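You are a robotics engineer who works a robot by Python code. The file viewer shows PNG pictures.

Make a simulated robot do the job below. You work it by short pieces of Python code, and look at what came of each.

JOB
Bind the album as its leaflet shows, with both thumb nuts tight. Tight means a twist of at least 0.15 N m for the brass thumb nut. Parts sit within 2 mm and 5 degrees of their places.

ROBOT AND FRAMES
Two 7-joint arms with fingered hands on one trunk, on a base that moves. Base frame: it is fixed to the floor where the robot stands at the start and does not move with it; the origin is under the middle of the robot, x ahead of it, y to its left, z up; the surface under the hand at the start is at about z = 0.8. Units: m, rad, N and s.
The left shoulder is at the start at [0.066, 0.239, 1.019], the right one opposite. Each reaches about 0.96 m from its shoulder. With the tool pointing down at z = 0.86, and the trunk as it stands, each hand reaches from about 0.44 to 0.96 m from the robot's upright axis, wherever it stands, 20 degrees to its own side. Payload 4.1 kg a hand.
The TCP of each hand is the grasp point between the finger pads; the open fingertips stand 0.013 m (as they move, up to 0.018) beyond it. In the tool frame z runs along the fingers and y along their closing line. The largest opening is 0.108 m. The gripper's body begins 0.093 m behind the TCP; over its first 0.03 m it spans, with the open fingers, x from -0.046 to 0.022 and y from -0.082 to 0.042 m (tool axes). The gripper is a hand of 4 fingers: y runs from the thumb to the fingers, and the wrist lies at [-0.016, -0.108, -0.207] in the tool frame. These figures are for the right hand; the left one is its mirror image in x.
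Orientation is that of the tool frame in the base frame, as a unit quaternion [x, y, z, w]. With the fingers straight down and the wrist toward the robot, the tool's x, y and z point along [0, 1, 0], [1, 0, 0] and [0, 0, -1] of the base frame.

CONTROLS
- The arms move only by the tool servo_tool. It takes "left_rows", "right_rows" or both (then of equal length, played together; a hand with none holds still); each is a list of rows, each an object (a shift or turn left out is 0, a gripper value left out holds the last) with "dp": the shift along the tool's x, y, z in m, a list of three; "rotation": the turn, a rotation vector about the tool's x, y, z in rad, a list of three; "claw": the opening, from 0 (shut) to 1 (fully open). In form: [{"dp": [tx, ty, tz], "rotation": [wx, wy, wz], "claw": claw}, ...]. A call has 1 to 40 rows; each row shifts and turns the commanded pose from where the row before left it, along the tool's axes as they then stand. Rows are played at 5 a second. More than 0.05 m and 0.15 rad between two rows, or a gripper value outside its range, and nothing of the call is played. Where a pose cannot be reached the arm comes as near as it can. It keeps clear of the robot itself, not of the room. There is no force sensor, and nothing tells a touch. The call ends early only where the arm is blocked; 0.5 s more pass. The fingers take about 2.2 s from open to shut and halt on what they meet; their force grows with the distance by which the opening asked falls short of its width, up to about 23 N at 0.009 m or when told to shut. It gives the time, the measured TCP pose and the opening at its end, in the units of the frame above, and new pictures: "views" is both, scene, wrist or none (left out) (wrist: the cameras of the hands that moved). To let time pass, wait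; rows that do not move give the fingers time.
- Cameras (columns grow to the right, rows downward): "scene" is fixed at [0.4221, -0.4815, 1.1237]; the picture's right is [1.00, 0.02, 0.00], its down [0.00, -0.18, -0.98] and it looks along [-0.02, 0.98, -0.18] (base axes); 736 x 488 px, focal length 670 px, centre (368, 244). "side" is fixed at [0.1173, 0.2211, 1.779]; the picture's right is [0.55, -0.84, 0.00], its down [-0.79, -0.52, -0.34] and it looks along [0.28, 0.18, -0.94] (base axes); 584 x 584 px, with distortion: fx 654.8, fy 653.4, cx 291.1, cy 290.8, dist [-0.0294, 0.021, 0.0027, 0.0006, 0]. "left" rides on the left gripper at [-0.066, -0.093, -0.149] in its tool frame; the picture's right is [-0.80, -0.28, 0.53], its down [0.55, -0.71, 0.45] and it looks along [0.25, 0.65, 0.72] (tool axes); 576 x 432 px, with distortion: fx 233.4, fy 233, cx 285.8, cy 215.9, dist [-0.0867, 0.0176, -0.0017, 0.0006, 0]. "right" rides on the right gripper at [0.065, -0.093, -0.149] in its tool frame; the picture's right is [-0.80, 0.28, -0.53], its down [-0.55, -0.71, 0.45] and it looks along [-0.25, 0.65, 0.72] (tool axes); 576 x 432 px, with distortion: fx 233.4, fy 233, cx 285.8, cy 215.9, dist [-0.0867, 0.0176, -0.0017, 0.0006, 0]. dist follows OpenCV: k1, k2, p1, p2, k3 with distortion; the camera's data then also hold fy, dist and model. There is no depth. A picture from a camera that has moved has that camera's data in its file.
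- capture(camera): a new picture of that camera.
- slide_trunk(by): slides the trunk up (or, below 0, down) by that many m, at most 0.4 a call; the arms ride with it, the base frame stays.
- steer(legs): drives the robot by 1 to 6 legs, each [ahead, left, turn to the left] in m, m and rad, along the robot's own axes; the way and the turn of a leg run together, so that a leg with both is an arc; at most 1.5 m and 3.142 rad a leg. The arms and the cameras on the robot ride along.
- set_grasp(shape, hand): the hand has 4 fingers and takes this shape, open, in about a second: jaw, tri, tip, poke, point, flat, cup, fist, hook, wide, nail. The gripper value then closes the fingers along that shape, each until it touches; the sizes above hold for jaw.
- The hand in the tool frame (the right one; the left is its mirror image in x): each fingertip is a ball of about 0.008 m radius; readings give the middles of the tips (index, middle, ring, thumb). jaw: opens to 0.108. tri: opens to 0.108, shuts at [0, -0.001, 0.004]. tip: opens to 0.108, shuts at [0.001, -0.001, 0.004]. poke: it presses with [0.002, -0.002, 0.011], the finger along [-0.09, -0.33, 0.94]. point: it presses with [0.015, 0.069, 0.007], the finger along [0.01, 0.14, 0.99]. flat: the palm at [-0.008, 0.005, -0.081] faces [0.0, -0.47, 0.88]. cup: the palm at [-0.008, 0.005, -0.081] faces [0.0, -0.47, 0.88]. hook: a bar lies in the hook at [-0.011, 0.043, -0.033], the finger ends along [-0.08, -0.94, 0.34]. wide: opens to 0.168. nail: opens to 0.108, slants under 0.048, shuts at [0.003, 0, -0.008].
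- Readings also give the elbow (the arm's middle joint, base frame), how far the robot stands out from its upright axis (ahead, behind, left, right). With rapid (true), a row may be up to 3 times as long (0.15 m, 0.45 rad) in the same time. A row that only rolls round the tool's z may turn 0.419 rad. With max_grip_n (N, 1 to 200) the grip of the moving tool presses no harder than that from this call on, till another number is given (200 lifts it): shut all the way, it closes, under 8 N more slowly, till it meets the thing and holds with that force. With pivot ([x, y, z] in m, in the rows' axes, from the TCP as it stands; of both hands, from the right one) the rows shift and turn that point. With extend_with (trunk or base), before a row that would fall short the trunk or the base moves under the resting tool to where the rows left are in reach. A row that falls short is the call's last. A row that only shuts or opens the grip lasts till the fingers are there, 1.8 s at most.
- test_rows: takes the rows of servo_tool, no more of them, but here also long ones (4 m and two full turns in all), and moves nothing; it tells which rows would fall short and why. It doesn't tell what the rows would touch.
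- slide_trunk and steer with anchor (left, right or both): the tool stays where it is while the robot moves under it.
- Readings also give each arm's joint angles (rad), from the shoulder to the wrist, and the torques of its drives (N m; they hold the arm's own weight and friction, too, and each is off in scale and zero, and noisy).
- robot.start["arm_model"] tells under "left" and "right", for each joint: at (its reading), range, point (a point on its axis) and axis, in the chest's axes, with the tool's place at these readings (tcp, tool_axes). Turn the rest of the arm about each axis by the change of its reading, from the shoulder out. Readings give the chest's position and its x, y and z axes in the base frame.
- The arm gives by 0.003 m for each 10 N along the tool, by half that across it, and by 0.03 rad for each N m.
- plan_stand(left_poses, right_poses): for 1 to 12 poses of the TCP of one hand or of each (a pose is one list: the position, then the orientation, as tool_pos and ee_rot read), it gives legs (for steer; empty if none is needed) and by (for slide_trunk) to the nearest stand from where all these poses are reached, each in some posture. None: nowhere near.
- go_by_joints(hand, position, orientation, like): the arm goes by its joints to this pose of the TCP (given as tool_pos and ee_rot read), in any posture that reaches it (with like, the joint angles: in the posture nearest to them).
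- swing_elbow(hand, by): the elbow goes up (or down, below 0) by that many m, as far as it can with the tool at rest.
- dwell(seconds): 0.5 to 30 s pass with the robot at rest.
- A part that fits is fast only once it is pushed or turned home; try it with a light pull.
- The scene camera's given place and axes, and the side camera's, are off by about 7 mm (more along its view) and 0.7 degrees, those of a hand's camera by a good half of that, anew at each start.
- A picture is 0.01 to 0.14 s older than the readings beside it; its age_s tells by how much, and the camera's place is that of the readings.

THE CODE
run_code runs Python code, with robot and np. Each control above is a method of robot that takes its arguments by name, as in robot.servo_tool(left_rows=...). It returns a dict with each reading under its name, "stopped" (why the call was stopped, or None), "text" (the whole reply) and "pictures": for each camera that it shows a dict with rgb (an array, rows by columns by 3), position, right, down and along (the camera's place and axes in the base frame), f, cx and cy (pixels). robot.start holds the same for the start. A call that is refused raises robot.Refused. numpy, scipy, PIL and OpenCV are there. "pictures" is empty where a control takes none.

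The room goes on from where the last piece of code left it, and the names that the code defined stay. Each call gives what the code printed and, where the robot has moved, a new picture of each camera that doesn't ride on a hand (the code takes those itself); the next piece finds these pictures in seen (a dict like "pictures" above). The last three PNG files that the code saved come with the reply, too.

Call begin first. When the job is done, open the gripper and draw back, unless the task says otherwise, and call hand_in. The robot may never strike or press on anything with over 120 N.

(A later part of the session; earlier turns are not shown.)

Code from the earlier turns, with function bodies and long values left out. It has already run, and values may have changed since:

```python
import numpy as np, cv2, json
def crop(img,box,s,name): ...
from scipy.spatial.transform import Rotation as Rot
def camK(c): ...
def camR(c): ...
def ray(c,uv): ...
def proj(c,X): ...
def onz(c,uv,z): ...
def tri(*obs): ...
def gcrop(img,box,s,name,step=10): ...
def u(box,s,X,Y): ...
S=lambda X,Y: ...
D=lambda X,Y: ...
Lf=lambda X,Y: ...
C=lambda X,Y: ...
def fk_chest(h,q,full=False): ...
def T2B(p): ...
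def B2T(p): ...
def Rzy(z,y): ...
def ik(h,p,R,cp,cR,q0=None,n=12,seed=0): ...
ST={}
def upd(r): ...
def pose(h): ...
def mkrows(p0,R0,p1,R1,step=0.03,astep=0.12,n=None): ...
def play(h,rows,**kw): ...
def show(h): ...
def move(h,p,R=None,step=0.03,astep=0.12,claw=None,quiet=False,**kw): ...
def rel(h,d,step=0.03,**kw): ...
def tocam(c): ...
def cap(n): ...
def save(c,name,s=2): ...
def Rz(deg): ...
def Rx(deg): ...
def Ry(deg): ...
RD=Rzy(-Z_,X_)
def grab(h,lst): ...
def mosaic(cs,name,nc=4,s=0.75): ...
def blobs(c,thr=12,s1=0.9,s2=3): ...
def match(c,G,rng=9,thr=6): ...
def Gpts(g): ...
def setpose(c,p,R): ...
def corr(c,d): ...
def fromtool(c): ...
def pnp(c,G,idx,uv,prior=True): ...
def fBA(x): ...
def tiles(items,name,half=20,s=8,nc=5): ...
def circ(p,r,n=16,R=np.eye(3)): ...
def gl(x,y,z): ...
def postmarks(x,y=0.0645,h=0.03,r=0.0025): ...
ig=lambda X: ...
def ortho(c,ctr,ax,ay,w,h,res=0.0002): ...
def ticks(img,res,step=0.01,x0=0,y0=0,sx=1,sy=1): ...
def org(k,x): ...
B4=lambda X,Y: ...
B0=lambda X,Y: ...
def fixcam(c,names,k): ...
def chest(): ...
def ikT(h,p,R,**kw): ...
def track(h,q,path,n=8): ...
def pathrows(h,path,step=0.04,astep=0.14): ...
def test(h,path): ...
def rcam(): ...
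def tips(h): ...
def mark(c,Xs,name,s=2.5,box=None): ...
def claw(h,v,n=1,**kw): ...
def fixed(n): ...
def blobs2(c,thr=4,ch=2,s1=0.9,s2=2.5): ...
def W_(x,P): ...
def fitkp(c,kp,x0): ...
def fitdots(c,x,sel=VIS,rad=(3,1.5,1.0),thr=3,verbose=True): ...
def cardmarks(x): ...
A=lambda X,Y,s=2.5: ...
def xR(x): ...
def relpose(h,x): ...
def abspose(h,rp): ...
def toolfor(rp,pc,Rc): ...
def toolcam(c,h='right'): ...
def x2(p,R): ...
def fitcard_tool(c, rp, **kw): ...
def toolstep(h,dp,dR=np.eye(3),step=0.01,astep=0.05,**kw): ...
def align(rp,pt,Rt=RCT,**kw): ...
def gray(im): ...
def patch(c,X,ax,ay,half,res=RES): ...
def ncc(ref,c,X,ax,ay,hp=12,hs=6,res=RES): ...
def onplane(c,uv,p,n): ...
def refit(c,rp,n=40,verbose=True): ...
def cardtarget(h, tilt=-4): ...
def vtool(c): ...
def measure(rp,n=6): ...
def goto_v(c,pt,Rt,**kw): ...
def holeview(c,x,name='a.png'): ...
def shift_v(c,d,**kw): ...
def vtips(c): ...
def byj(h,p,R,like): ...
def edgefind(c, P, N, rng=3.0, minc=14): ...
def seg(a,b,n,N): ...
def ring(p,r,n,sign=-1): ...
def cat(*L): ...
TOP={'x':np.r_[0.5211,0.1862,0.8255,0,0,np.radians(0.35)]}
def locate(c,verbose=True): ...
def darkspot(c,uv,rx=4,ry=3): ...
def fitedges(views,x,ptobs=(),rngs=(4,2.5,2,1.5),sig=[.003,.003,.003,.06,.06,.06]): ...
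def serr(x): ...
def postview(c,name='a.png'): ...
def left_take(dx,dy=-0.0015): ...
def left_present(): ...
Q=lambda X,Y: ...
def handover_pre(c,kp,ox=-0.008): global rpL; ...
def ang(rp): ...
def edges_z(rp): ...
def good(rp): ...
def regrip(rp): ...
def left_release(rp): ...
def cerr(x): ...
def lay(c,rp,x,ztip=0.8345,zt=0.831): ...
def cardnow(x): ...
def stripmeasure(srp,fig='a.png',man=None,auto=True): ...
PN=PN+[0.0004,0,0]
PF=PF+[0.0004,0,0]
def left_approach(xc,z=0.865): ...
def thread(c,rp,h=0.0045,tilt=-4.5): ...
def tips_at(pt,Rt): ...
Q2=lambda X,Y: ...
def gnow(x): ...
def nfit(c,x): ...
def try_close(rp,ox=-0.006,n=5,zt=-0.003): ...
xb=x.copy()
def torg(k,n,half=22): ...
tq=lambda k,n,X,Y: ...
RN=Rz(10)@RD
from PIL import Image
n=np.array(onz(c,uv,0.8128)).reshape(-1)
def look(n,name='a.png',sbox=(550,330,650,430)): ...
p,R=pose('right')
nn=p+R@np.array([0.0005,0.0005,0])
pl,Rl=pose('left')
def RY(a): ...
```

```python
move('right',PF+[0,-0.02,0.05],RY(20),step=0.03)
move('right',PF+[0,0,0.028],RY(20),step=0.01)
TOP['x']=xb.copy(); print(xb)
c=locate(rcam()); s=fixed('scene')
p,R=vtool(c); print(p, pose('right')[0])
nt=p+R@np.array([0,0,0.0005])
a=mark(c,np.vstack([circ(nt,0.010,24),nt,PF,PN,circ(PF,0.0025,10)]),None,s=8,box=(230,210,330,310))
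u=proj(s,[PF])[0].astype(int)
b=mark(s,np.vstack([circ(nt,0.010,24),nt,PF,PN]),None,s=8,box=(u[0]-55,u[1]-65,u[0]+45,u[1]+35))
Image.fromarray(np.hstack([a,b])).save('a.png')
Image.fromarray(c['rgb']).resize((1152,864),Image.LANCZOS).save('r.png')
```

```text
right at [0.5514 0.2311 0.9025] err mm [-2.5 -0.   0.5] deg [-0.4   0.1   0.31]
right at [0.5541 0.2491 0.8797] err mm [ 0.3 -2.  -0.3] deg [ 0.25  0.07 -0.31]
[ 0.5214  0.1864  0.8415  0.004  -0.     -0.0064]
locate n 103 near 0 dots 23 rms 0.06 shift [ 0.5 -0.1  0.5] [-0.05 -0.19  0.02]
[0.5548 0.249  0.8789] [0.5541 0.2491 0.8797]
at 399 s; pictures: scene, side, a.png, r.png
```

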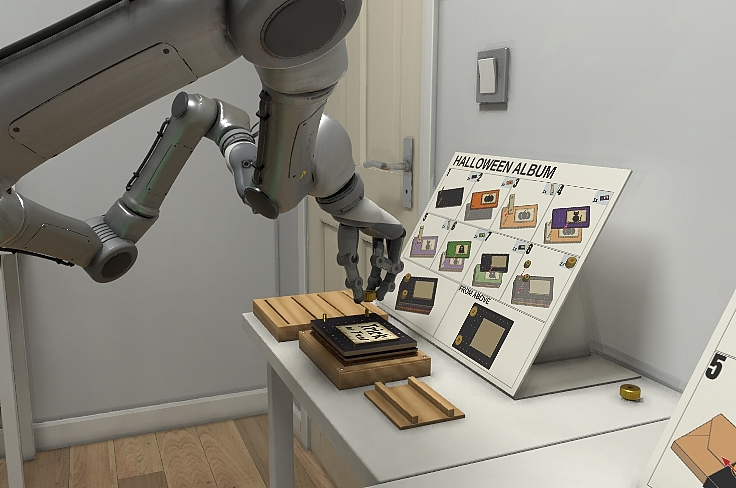

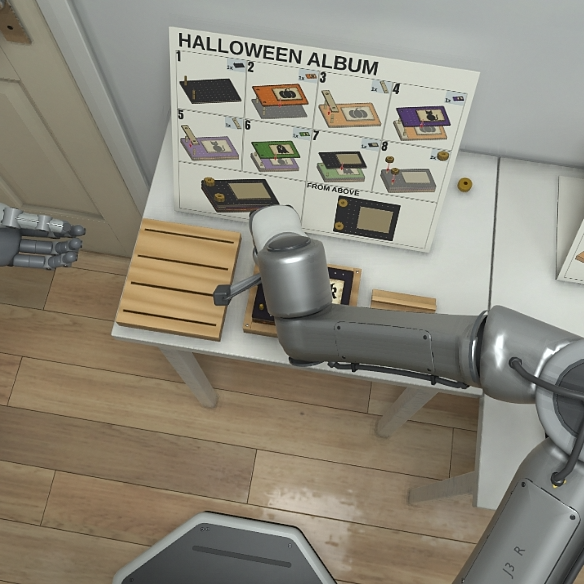

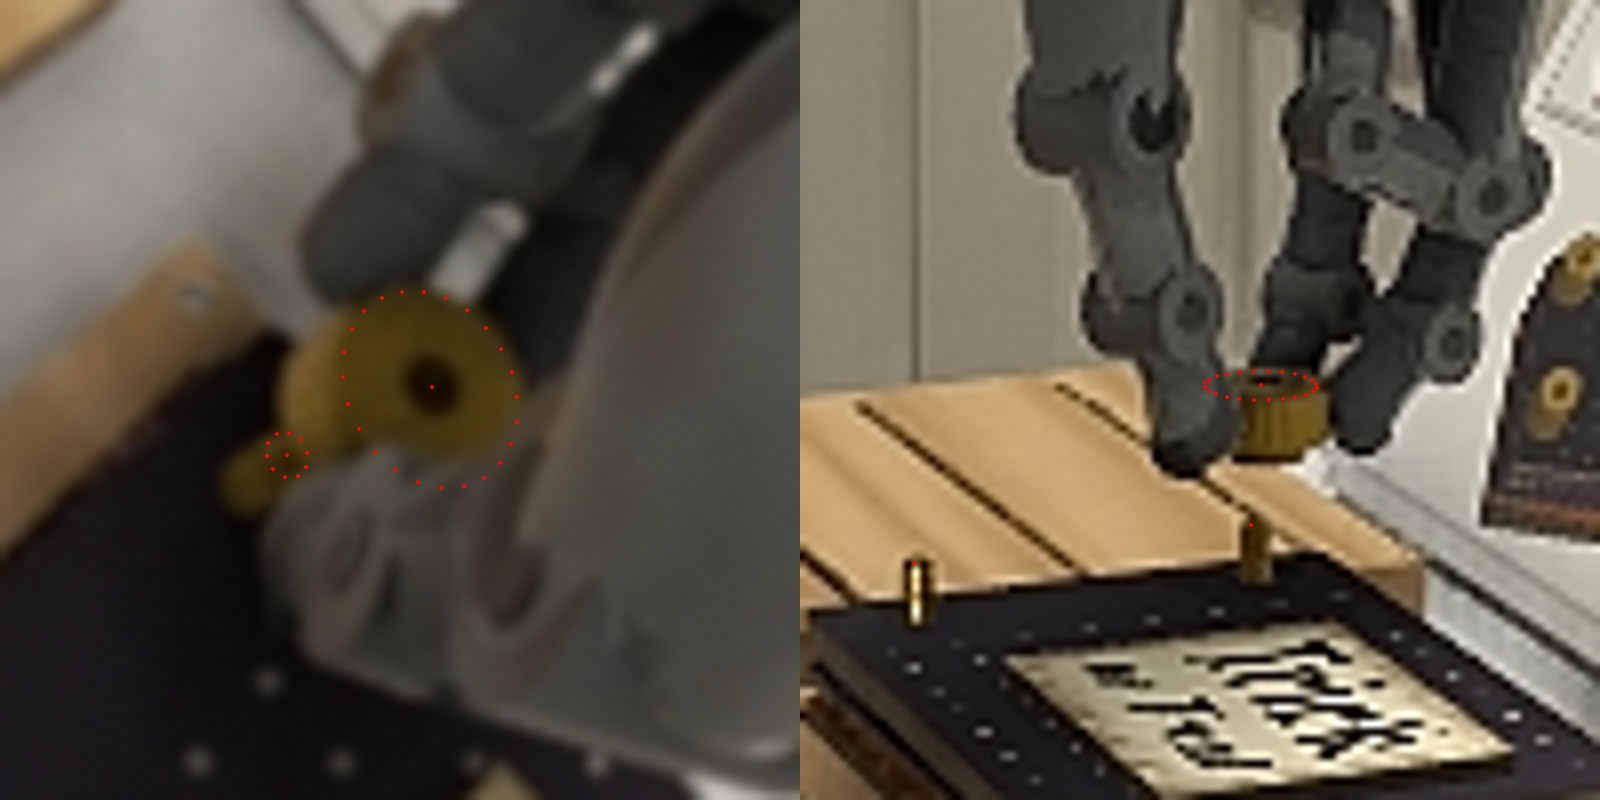

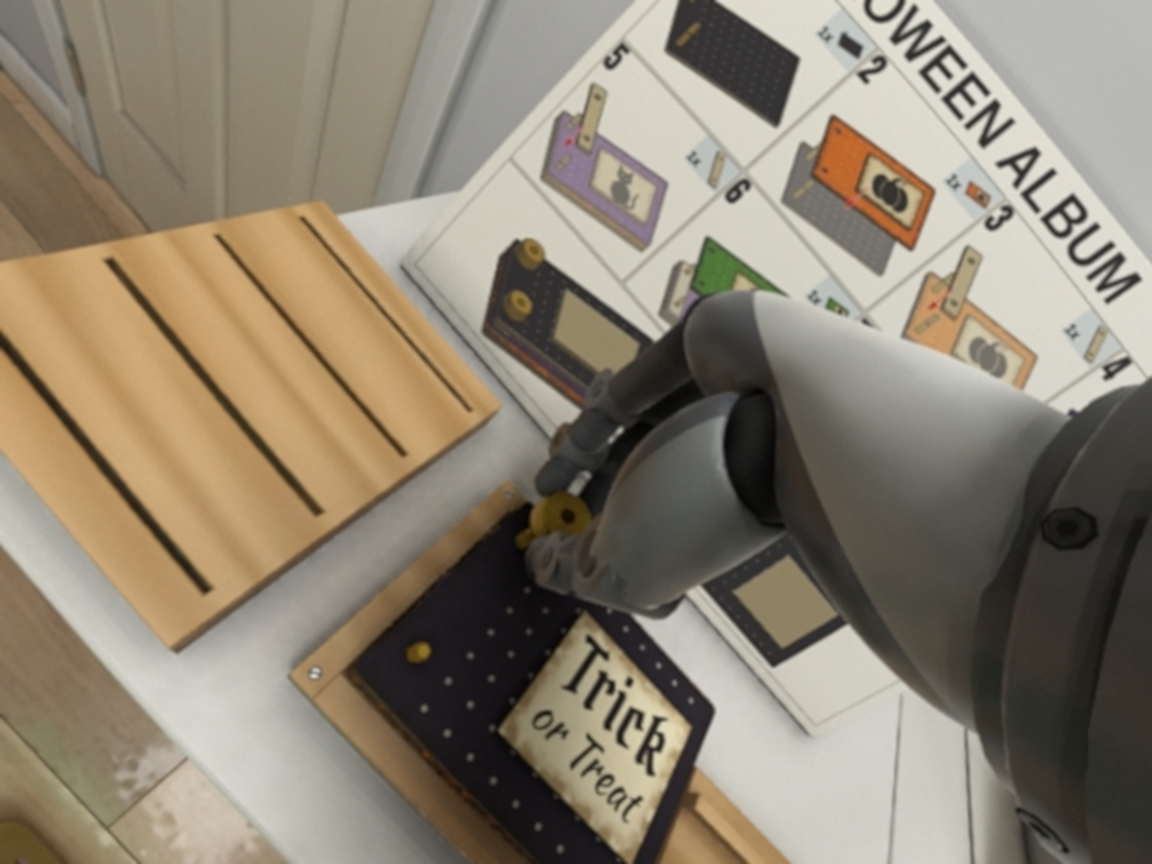

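```python
def nutpts(p,R,off=(0,0,0.0005),r=0.0103):
    a=np.linspace(0,2*np.pi,24,endpoint=False);o=np.array(off)
    L=[o[None],o+np.c_[r*np.cos(a),r*np.sin(a),0*a],o+np.c_[r*np.cos(a),r*np.sin(a),0*a+0.0105],o[None]+[0,0,0.0125]]
    return np.vstack(L)@R.T+p
def look2(P,name='a.png',loc=True,pts=True):
    c=rcam()
    if loc: c=locate(c)
    s=fixed('scene'); p,R=vtool(c)
    print('vtool-P mm',((p-P)*1e3).round(1),'reading-P',((pose('right')[0]-P)*1e3).round(1),'z',R[:,2].round(3),'yaw',round(np.degrees(np.arctan2(R[1,1],R[0,1])),1),'open',ST['right_opening'])
    X=np.vstack([nutpts(p,R),PF,PN]) if pts else np.vstack([p,PF,PN])
    a=mark(c,np.vstack([X,circ(P,0.0025,10)]),None,s=10,box=(240,220,320,300))
    u=proj(s,[P])[0].astype(int)
    b=mark(s,X[[0,-3,-2,-1]],None,s=10,box=(u[0]-40,u[1]-50,u[0]+40,u[1]+30))
    Image.fromarray(np.hstack([a,b])).save(name); return c,s
c,s=look2(PF,'b.png')
move('right',PF+[0,0,0.030],RY(125),astep=0.1)
move('right',PF+[0,0,0.025],RY(125))
c,s=look2(PF); show('right')
```

```text
locate n 103 near 0 dots 23 rms 0.06 shift [ 0.5 -0.1  0.5] [-0.05 -0.19  0.02]
vtool-P mm [ 0.9 -2.1 26.8] reading-P [ 0.3 -2.  27.7] z [-0.003  0.005 -1.   ] yaw 19.7 open 0.0142
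right at [0.554  0.2532 0.8801] err mm [ 0.1  2.  -1.9] deg [0.43 0.27 0.33]
right at [0.5547 0.2488 0.8765] err mm [ 0.8 -2.3 -0.5] deg [-0.45 -0.16 -0.18]
locate n 46 near 0 dots 30 rms 0.06 shift [1.4 0.6 1.2] [ 0.   -0.18  0.  ]
vtool-P mm [ 1.2 -2.3 24.6] reading-P [ 0.8 -2.3 24.5] z [-0.001 -0.008 -1.   ] yaw 124.8 open 0.0136
right p [0.5547 0.2488 0.8765] y [-0.571  0.821 -0.008] z [ 0.003 -0.008 -1.   ] open 0.0136 q [1.63, 0.658, -1.292, 1.356, 2.309, -1.36, -1.19]
at 404 s; pictures: scene, side, b.png, a.png
```

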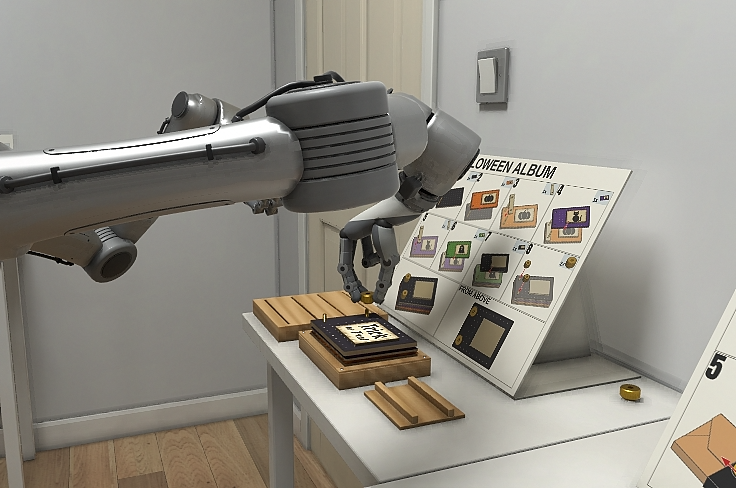

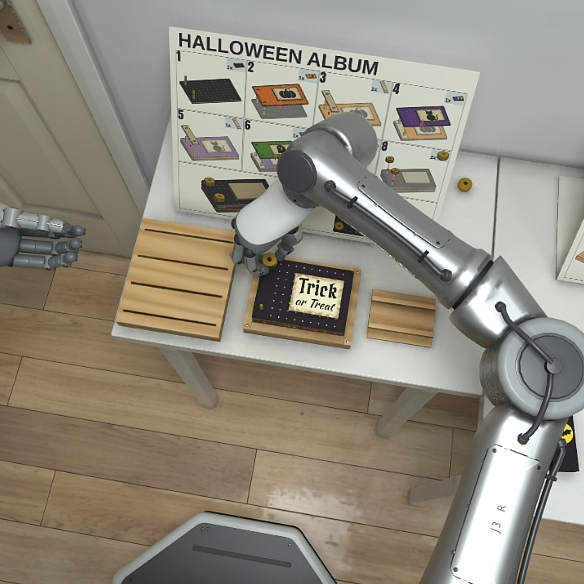

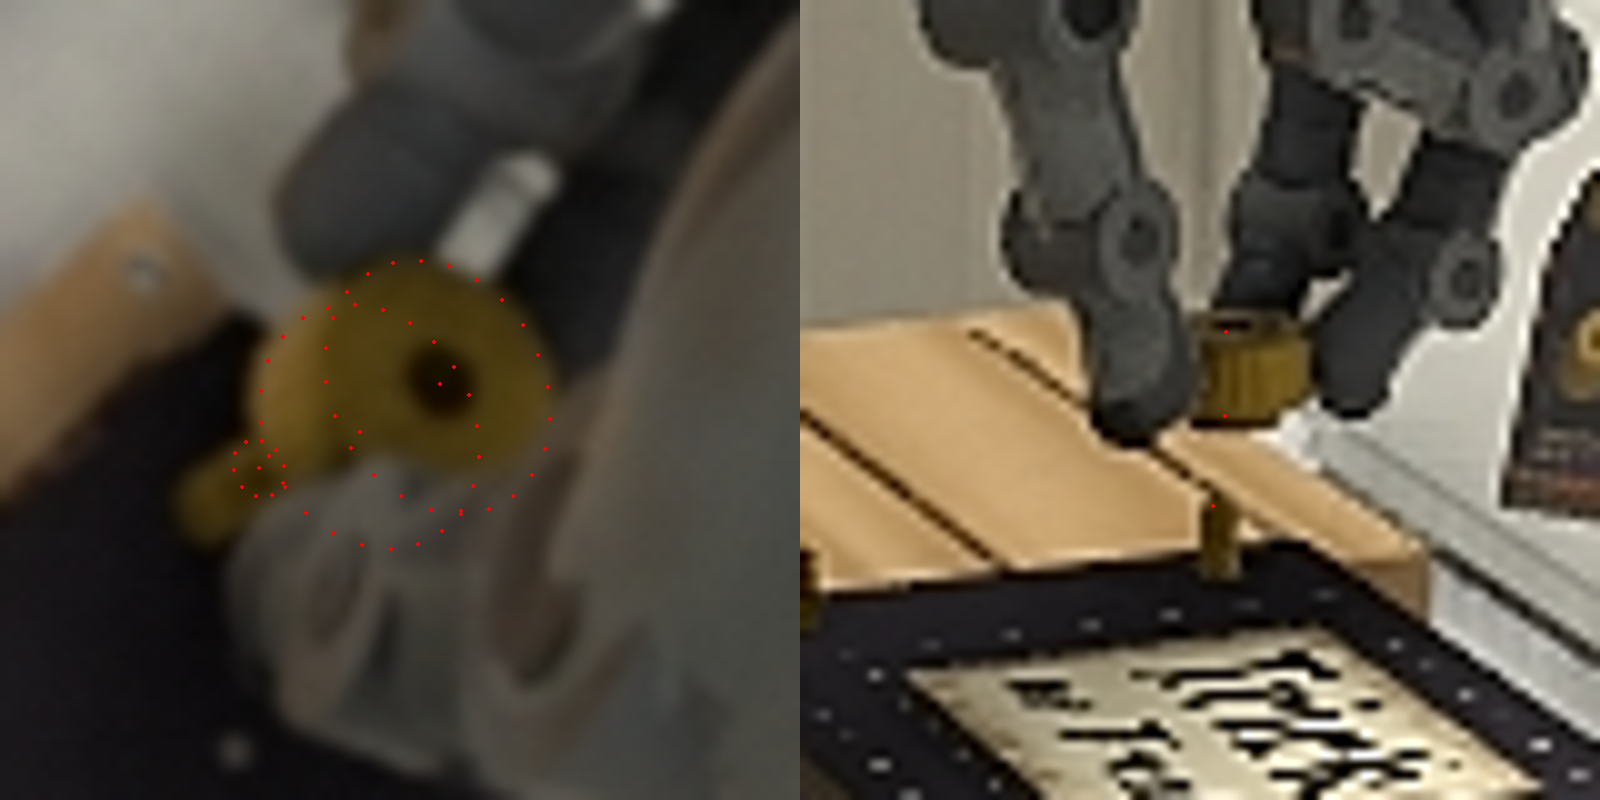

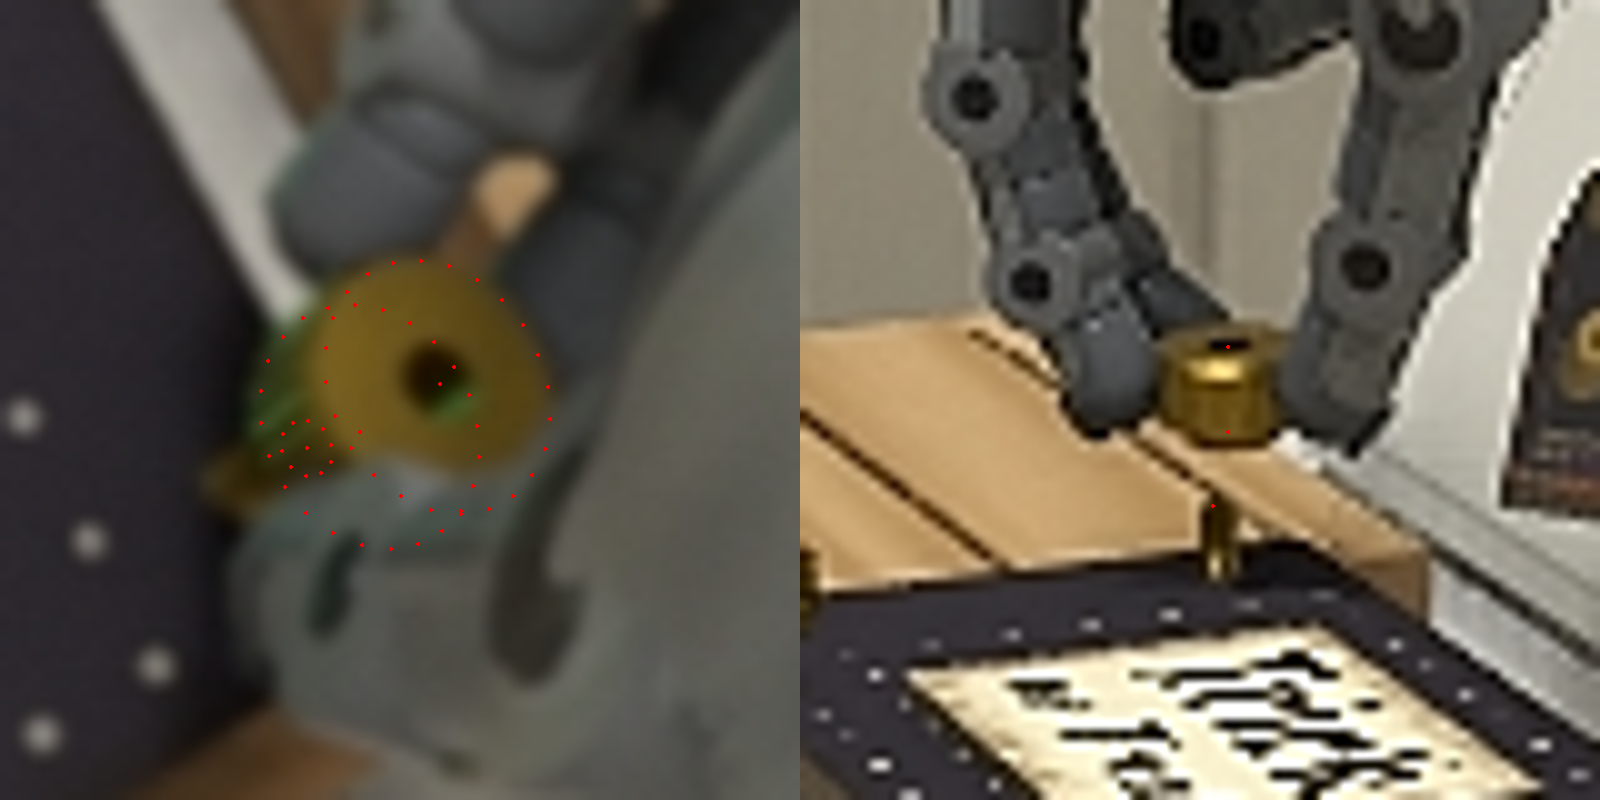

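```python
PFt=PF+np.array([0.0004,-0.0002,0]); PNt=PN+np.array([0.0004,-0.0002,0])
NO=np.array([0.0003,0.0007,0.0005])
def align(P,dz,Rt,n=3,tol=0.0004):
    for i in range(n):
        c=locate(rcam(),False);p,R=vtool(c)
        e=(P+[0,0,dz]-Rt@np.array([NO[0],NO[1],0]))-p
        print('err',(e*1e3).round(1),'tilt',np.degrees(Rot.from_matrix(Rt@R.T).as_rotvec()).round(2))
        if np.linalg.norm(e[:2])<tol and abs(e[2])<0.001: break
        toolstep('right',R.T@e,R.T@Rt,step=0.004)
align(PFt,0.0160,RY(125),n=4)
def nutpts(p,R,r=0.0108):
    a=np.linspace(0,2*np.pi,24,endpoint=False);o=NO
    L=[o[None],o+np.c_[r*np.cos(a),r*np.sin(a),0*a],o+np.c_[r*np.cos(a),r*np.sin(a),0*a+0.0105],o[None]+[0,0,0.0125]]
    return np.vstack(L)@R.T+p
c,s=look2(PFt)
```

```text
err [-0.1  1.7 -8.6] tilt [ 0.46 -0.07  0.21]
err [-0.  -0.1  0.3] tilt [-0.    0.11  0.16]
locate n 45 near 0 dots 30 rms 0.07 shift [0.6 1.8 1. ] [-0.01 -0.14 -0.  ]
vtool-P mm [ 0.7 -0.3 15.7] reading-P [ 1.4  0.3 15. ] z [ 0.002  0.    -1.   ] yaw 124.8 open 0.0137
at 405 s; pictures: scene, side, a.png
```

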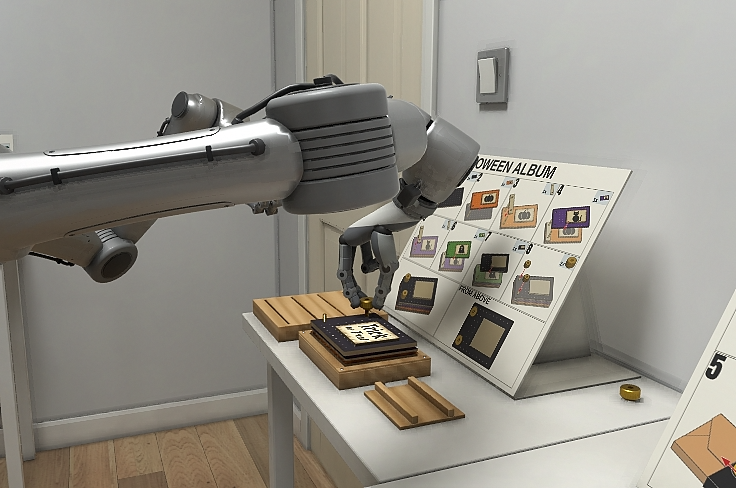

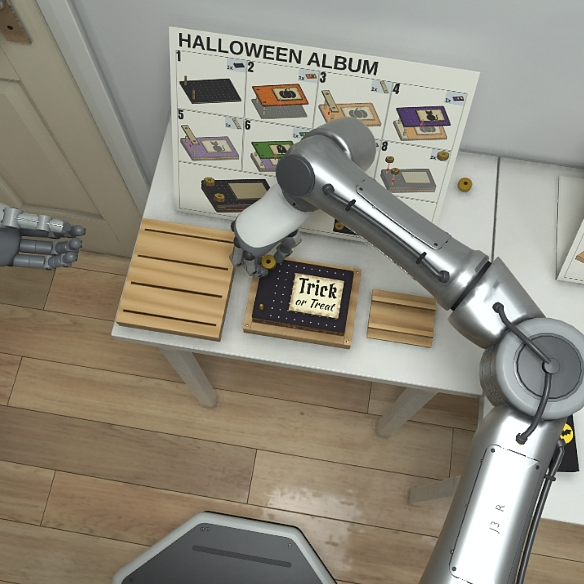

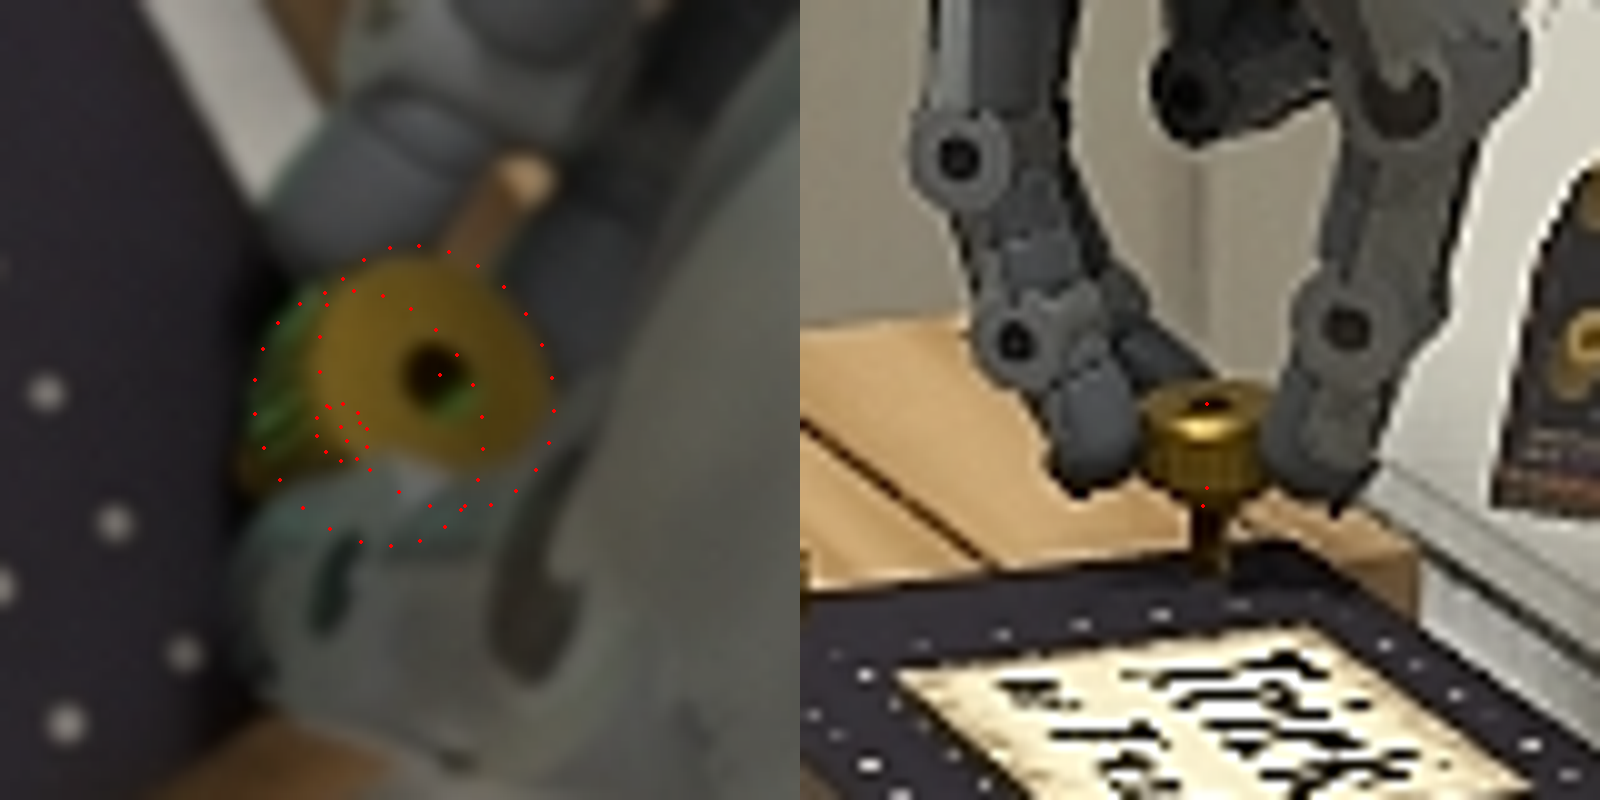

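```python
def vs(P,lab=''):
    c=locate(rcam(),False);p,R=vtool(c)
    nc=p+R@NO
    print(lab,'nut-P',((nc-P)*1e3).round(2),'tilt',(R[:2,2]*57.3).round(2),'yaw',round(np.degrees(np.arctan2(R[1,1],R[0,1])),1),'open',ST['right_opening'],'tq',np.round(ST['right_joint torques'],2))
    return c,p,R
vs(PFt)
for i in range(4):
    toolstep('right',np.array([0,0,0.0012]),step=0.0006)
    vs(PFt,str(i))
c,s=look2(PFt,pts=False)
d=fixed('side');u=proj(d,[PFt])[0].astype(int);p,R=vtool(c)
mark(d,np.vstack([nutpts(p,R)[:25],PNt,PFt+[0,0,0.0125]]),'b.png',s=10,box=(u[0]-30,u[1]-30,u[0]+30,u[1]+50));
```

```text
nut-P [ 0.04  0.12 15.21] tilt [0.11 0.  ] yaw 124.8 open 0.0137 tq [25.92  9.29  8.6  -1.83 -0.18  0.26  0.  ]
0 nut-P [-0.14  0.89 14.42] tilt [ 0.15 -0.05] yaw 124.8 open 0.0145 tq [25.67  9.29  8.42 -1.54 -0.18  0.27 -0.03]
1 nut-P [-0.88  0.5  12.98] tilt [ 0.09 -0.03] yaw 124.9 open 0.0158 tq [26.02 10.56  8.78 -1.72 -0.31  0.46 -0.03]
2 nut-P [-1.    0.63 12.13] tilt [ 0.11 -0.04] yaw 124.8 open 0.0149 tq [26.39  9.22  8.62 -1.45 -0.12  0.46 -0.02]
3 nut-P [-0.62  0.58 10.82] tilt [ 0.14 -0.08] yaw 124.9 open 0.0148 tq [25.89 10.45  8.66 -1.66 -0.42  0.56 -0.09]
locate n 44 near 0 dots 30 rms 0.07 shift [1.8 2.  1.4] [ 0.05 -0.15  0.02]
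vtool-P mm [ 0.   0.2 11.3] reading-P [ 0.3  0.4 10.6] z [ 0.002 -0.001 -1.   ] yaw 124.9 open 0.0148
at 409 s; pictures: scene, side, a.png, b.png
```

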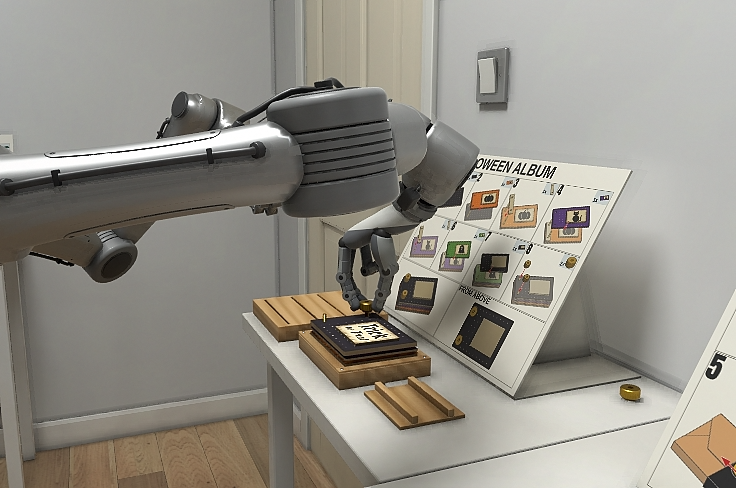

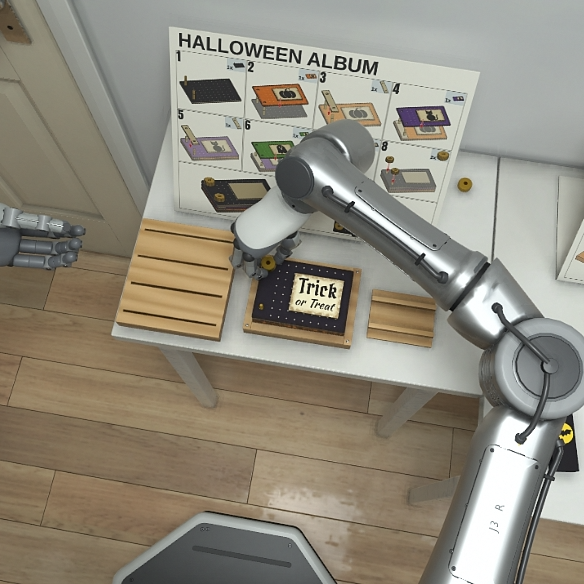

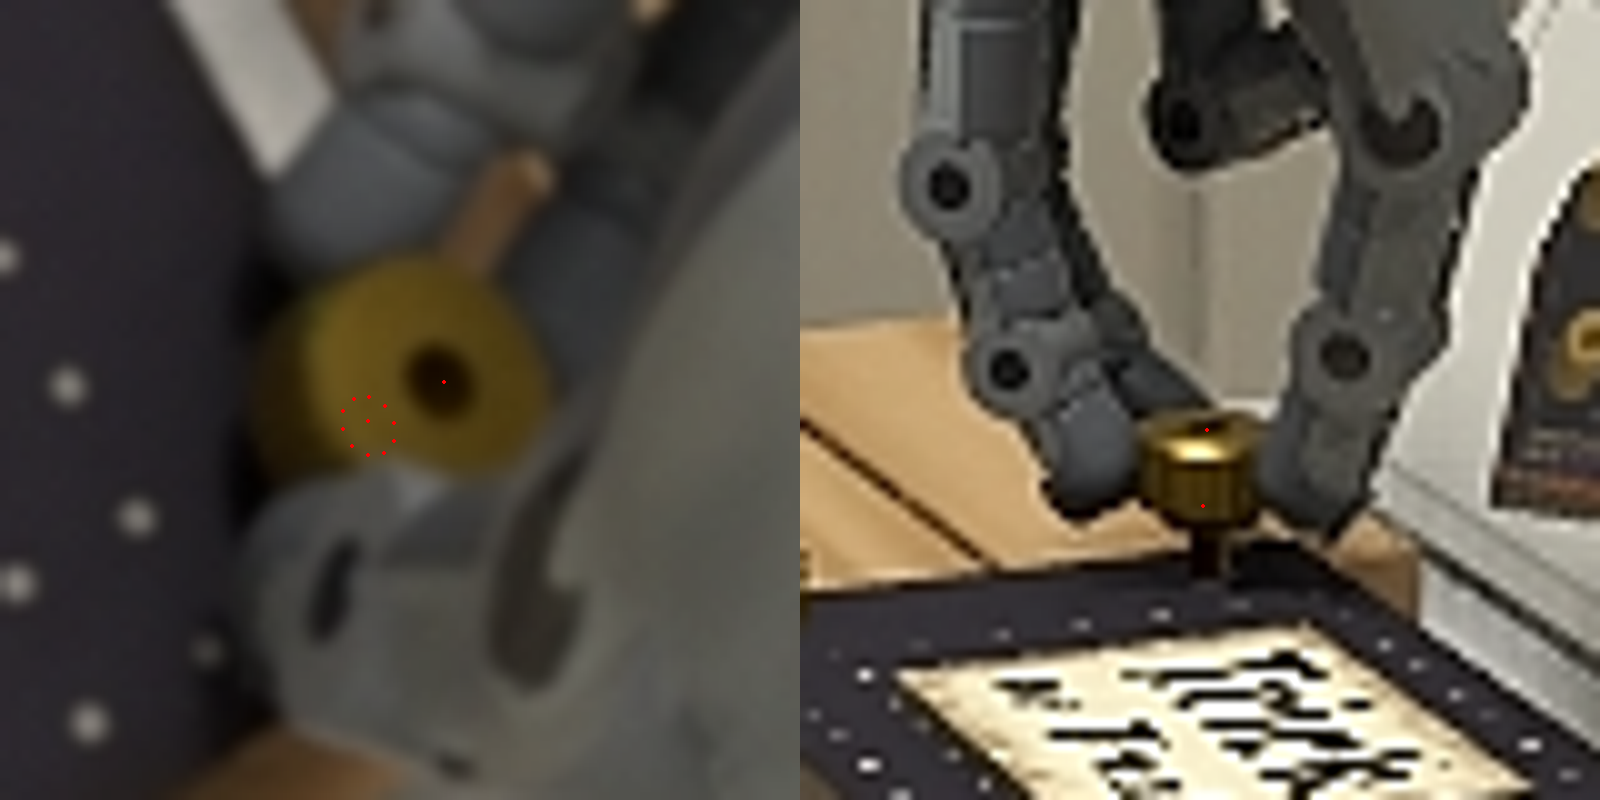

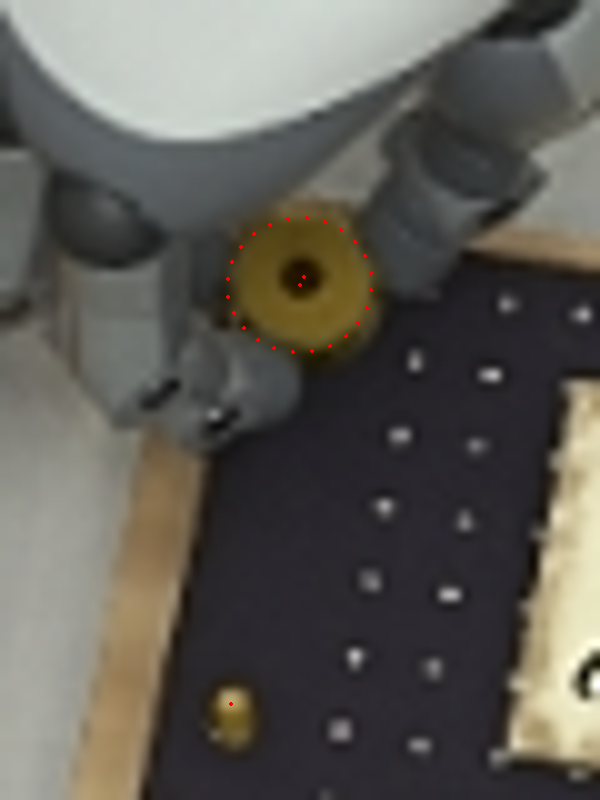

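```python
def turn(deg,dz=0.0,corr_=np.zeros(3),astep=0.08,piv=None,**kw):
    n=max(1,int(np.ceil(abs(np.radians(deg))/astep)));a=np.radians(deg)/n
    rows=[];Rc=np.eye(3)
    for i in range(n):
        dp=Rc.T@(np.array(corr_)/n)+np.array([0,0,dz/n])
        rows.append({'dp':dp.tolist(),'rotation':[0,0,a]})
        Rc=Rc@Rot.from_rotvec([0,0,a]).as_matrix()
    pv=[float(NO[0]),float(NO[1]),0.0] if piv is None else piv
    r=play('right',rows,pivot=pv,**kw)
    if r.get('stopped'): print('STOPPED',r['stopped'])
    return r
c,p,R=vs(PFt)
e=PFt-(p+R@NO);e[2]=0
toolstep('right',R.T@e*0.7+[0,0,0.001],step=0.0005)
c,p,R=vs(PFt,'pressed')
c,s=look2(PFt,'b.png',pts=False)
for k in range(2):
    e=PFt-(p+R@NO);e[2]=0
    turn(25,0.0003,R.T@e*0.7)
    c,p,R=vs(PFt,'turn')
c,s=look2(PFt,pts=False)
```

```text
nut-P [-0.62  0.58 10.83] tilt [ 0.14 -0.08] yaw 124.9 open 0.0148 tq [25.89 10.45  8.66 -1.66 -0.42  0.56 -0.09]
pressed nut-P [-0.38 -0.28  9.92] tilt [ 0.11 -0.01] yaw 124.9 open 0.014 tq [26.22 10.56  8.59 -2.11 -0.49  0.39 -0.01]
locate n 44 near 0 dots 30 rms 0.07 shift [0.2 1.3 1.2] [-0.03 -0.22 -0.02]
vtool-P mm [ 0.3 -0.7 10.4] reading-P [ 0.7 -0.8  9.7] z [ 0.002 -0.    -1.   ] yaw 124.9 open 0.014
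turn nut-P [-0.42  0.36  9.46] tilt [0.22 0.15] yaw 100.0 open 0.0144 tq [25.75  8.93  9.25 -2.53 -0.65  0.8  -0.08]
turn nut-P [ 0.47 -0.05  9.07] tilt [0.46 0.1 ] yaw 75.1 open 0.0145 tq [22.95  9.99  8.53 -3.83 -1.46  0.93 -0.17]
locate n 32 near 0 dots 26 rms 0.07 shift [0.1 0.3 1.2] [-0.09 -0.18 -0.07]
vtool-P mm [ 0.6 -0.8  9.6] reading-P [ 1.4 -1.   9.1] z [ 0.008  0.002 -1.   ] yaw 75.1 open 0.0145
at 414 s; pictures: scene, side, b.png, a.png
```

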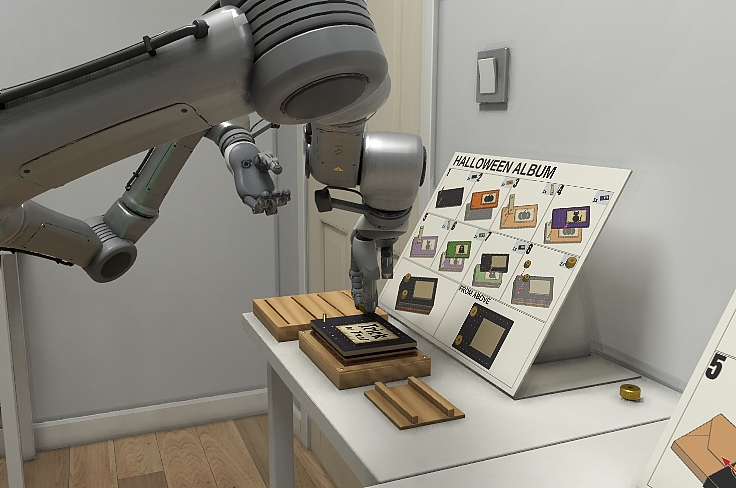

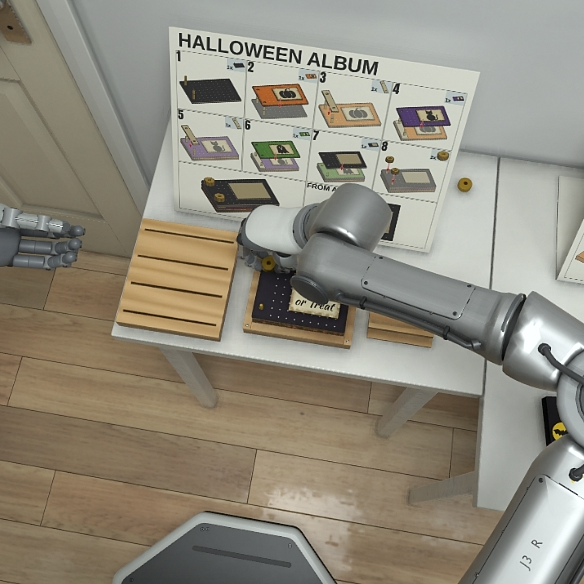

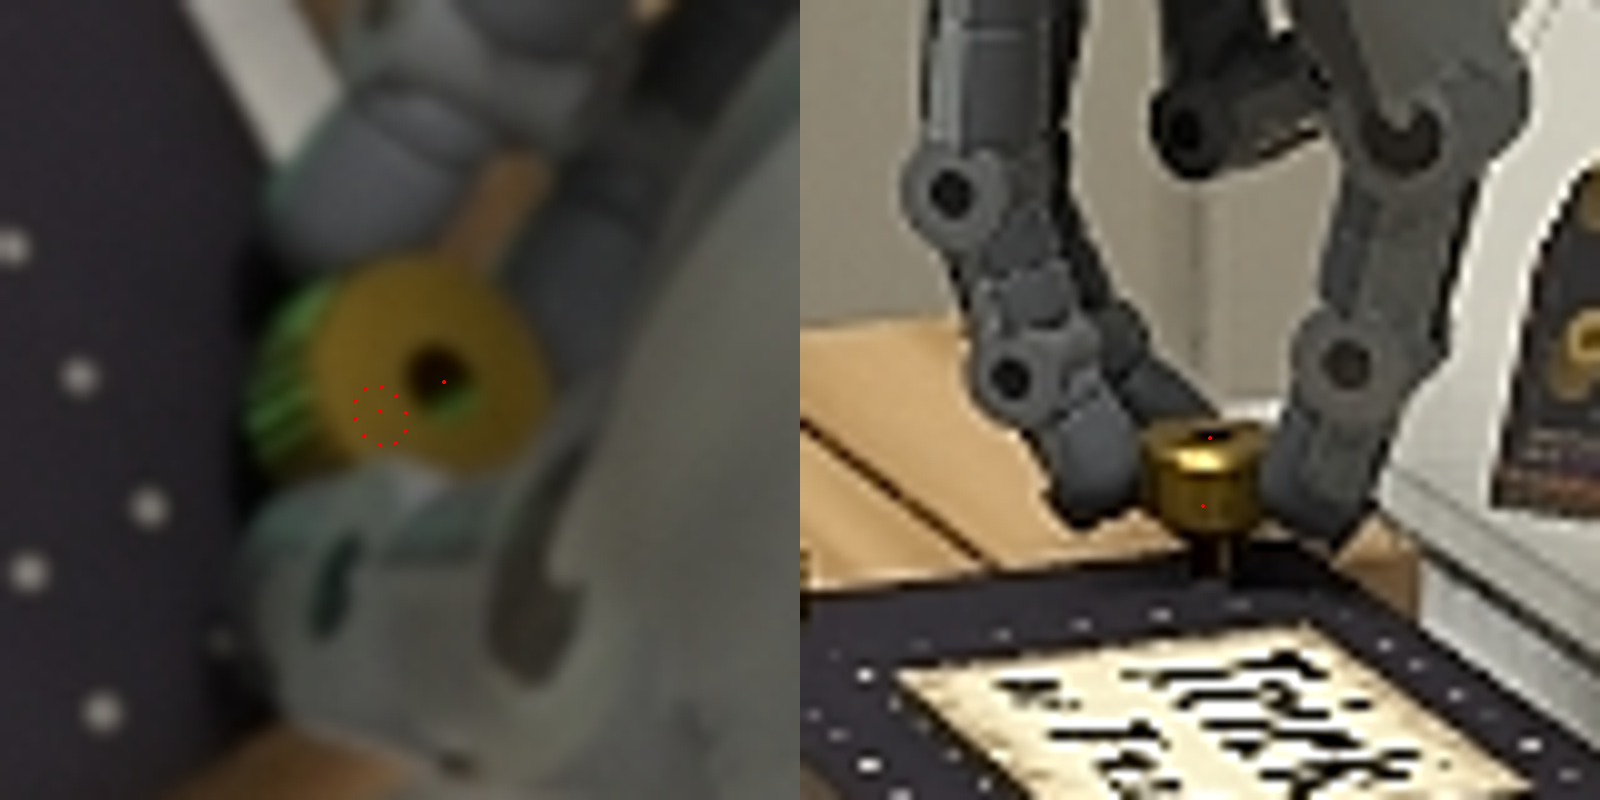

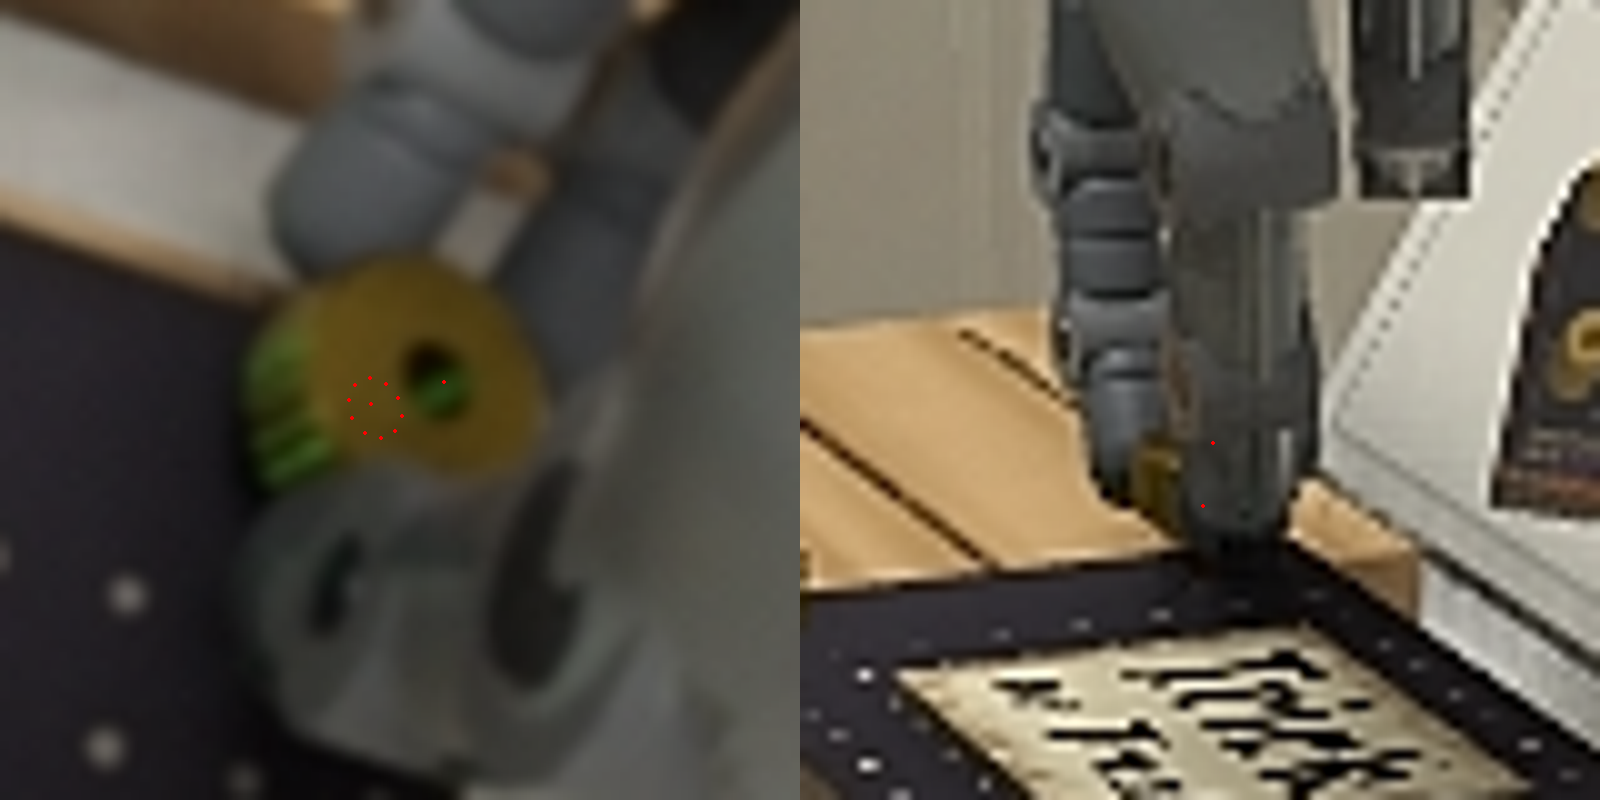

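```python
def hole(c):
    # centre of the nut's top face in the hand picture (dark hole)
    im=c['rgb'][245:272,270:298].astype(float); r=im[...,0]
    from scipy.ndimage import gaussian_filter
    g=gaussian_filter(r,1.8); sub=g[6:-6,6:-6]; j,i=np.unravel_index(np.argmin(sub),sub.shape); j+=6;i+=6
    dx=0.5*(g[j,i-1]-g[j,i+1])/(g[j,i-1]-2*g[j,i]+g[j,i+1]); dy=0.5*(g[j-1,i]-g[j+1,i])/(g[j-1,i]-2*g[j,i]+g[j+1,i])
    return np.array([270+i+dx,245+j+dy]).round(2)
print(hole(c))
for k in range(3):
    e=PFt-(p+R@NO);e[2]=0
    turn(20,0.0008,R.T@e*0.6)
    c,p,R=vs(PFt,'turn'); print('   hole',hole(c))
c,s=look2(PFt,pts=False)
```

```text
[282.91 257.14]
turn nut-P [0.62 0.4  7.96] tilt [ 0.08 -0.18] yaw 54.9 open 0.0151 tq [22.02  8.67  7.62 -4.57 -1.08  0.88 -0.07]
   hole [282.91 257.9 ]
turn nut-P [ 0.38 -0.15  7.03] tilt [0.45 0.2 ] yaw 34.9 open 0.0141 tq [22.64  7.2   7.79 -3.74 -1.26  0.24 -0.03]
   hole [282.48 258.  ]
turn nut-P [ 0.33 -0.33  6.56] tilt [0.14 0.24] yaw 15.1 open 0.0145 tq [21.3   7.12  6.67 -3.65 -1.12 -0.34 -0.08]
   hole [282.98 257.74]
locate n 117 near 0 dots 19 rms 0.06 shift [ 1.  -1.1 -0.2] [-0.03 -0.13  0.06]
vtool-P mm [-0.3 -0.8  7.1] reading-P [ 0.1 -0.4  8. ] z [ 0.002  0.004 -1.   ] yaw 15.1 open 0.0145
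at 419 s; pictures: scene, side, a.png
```

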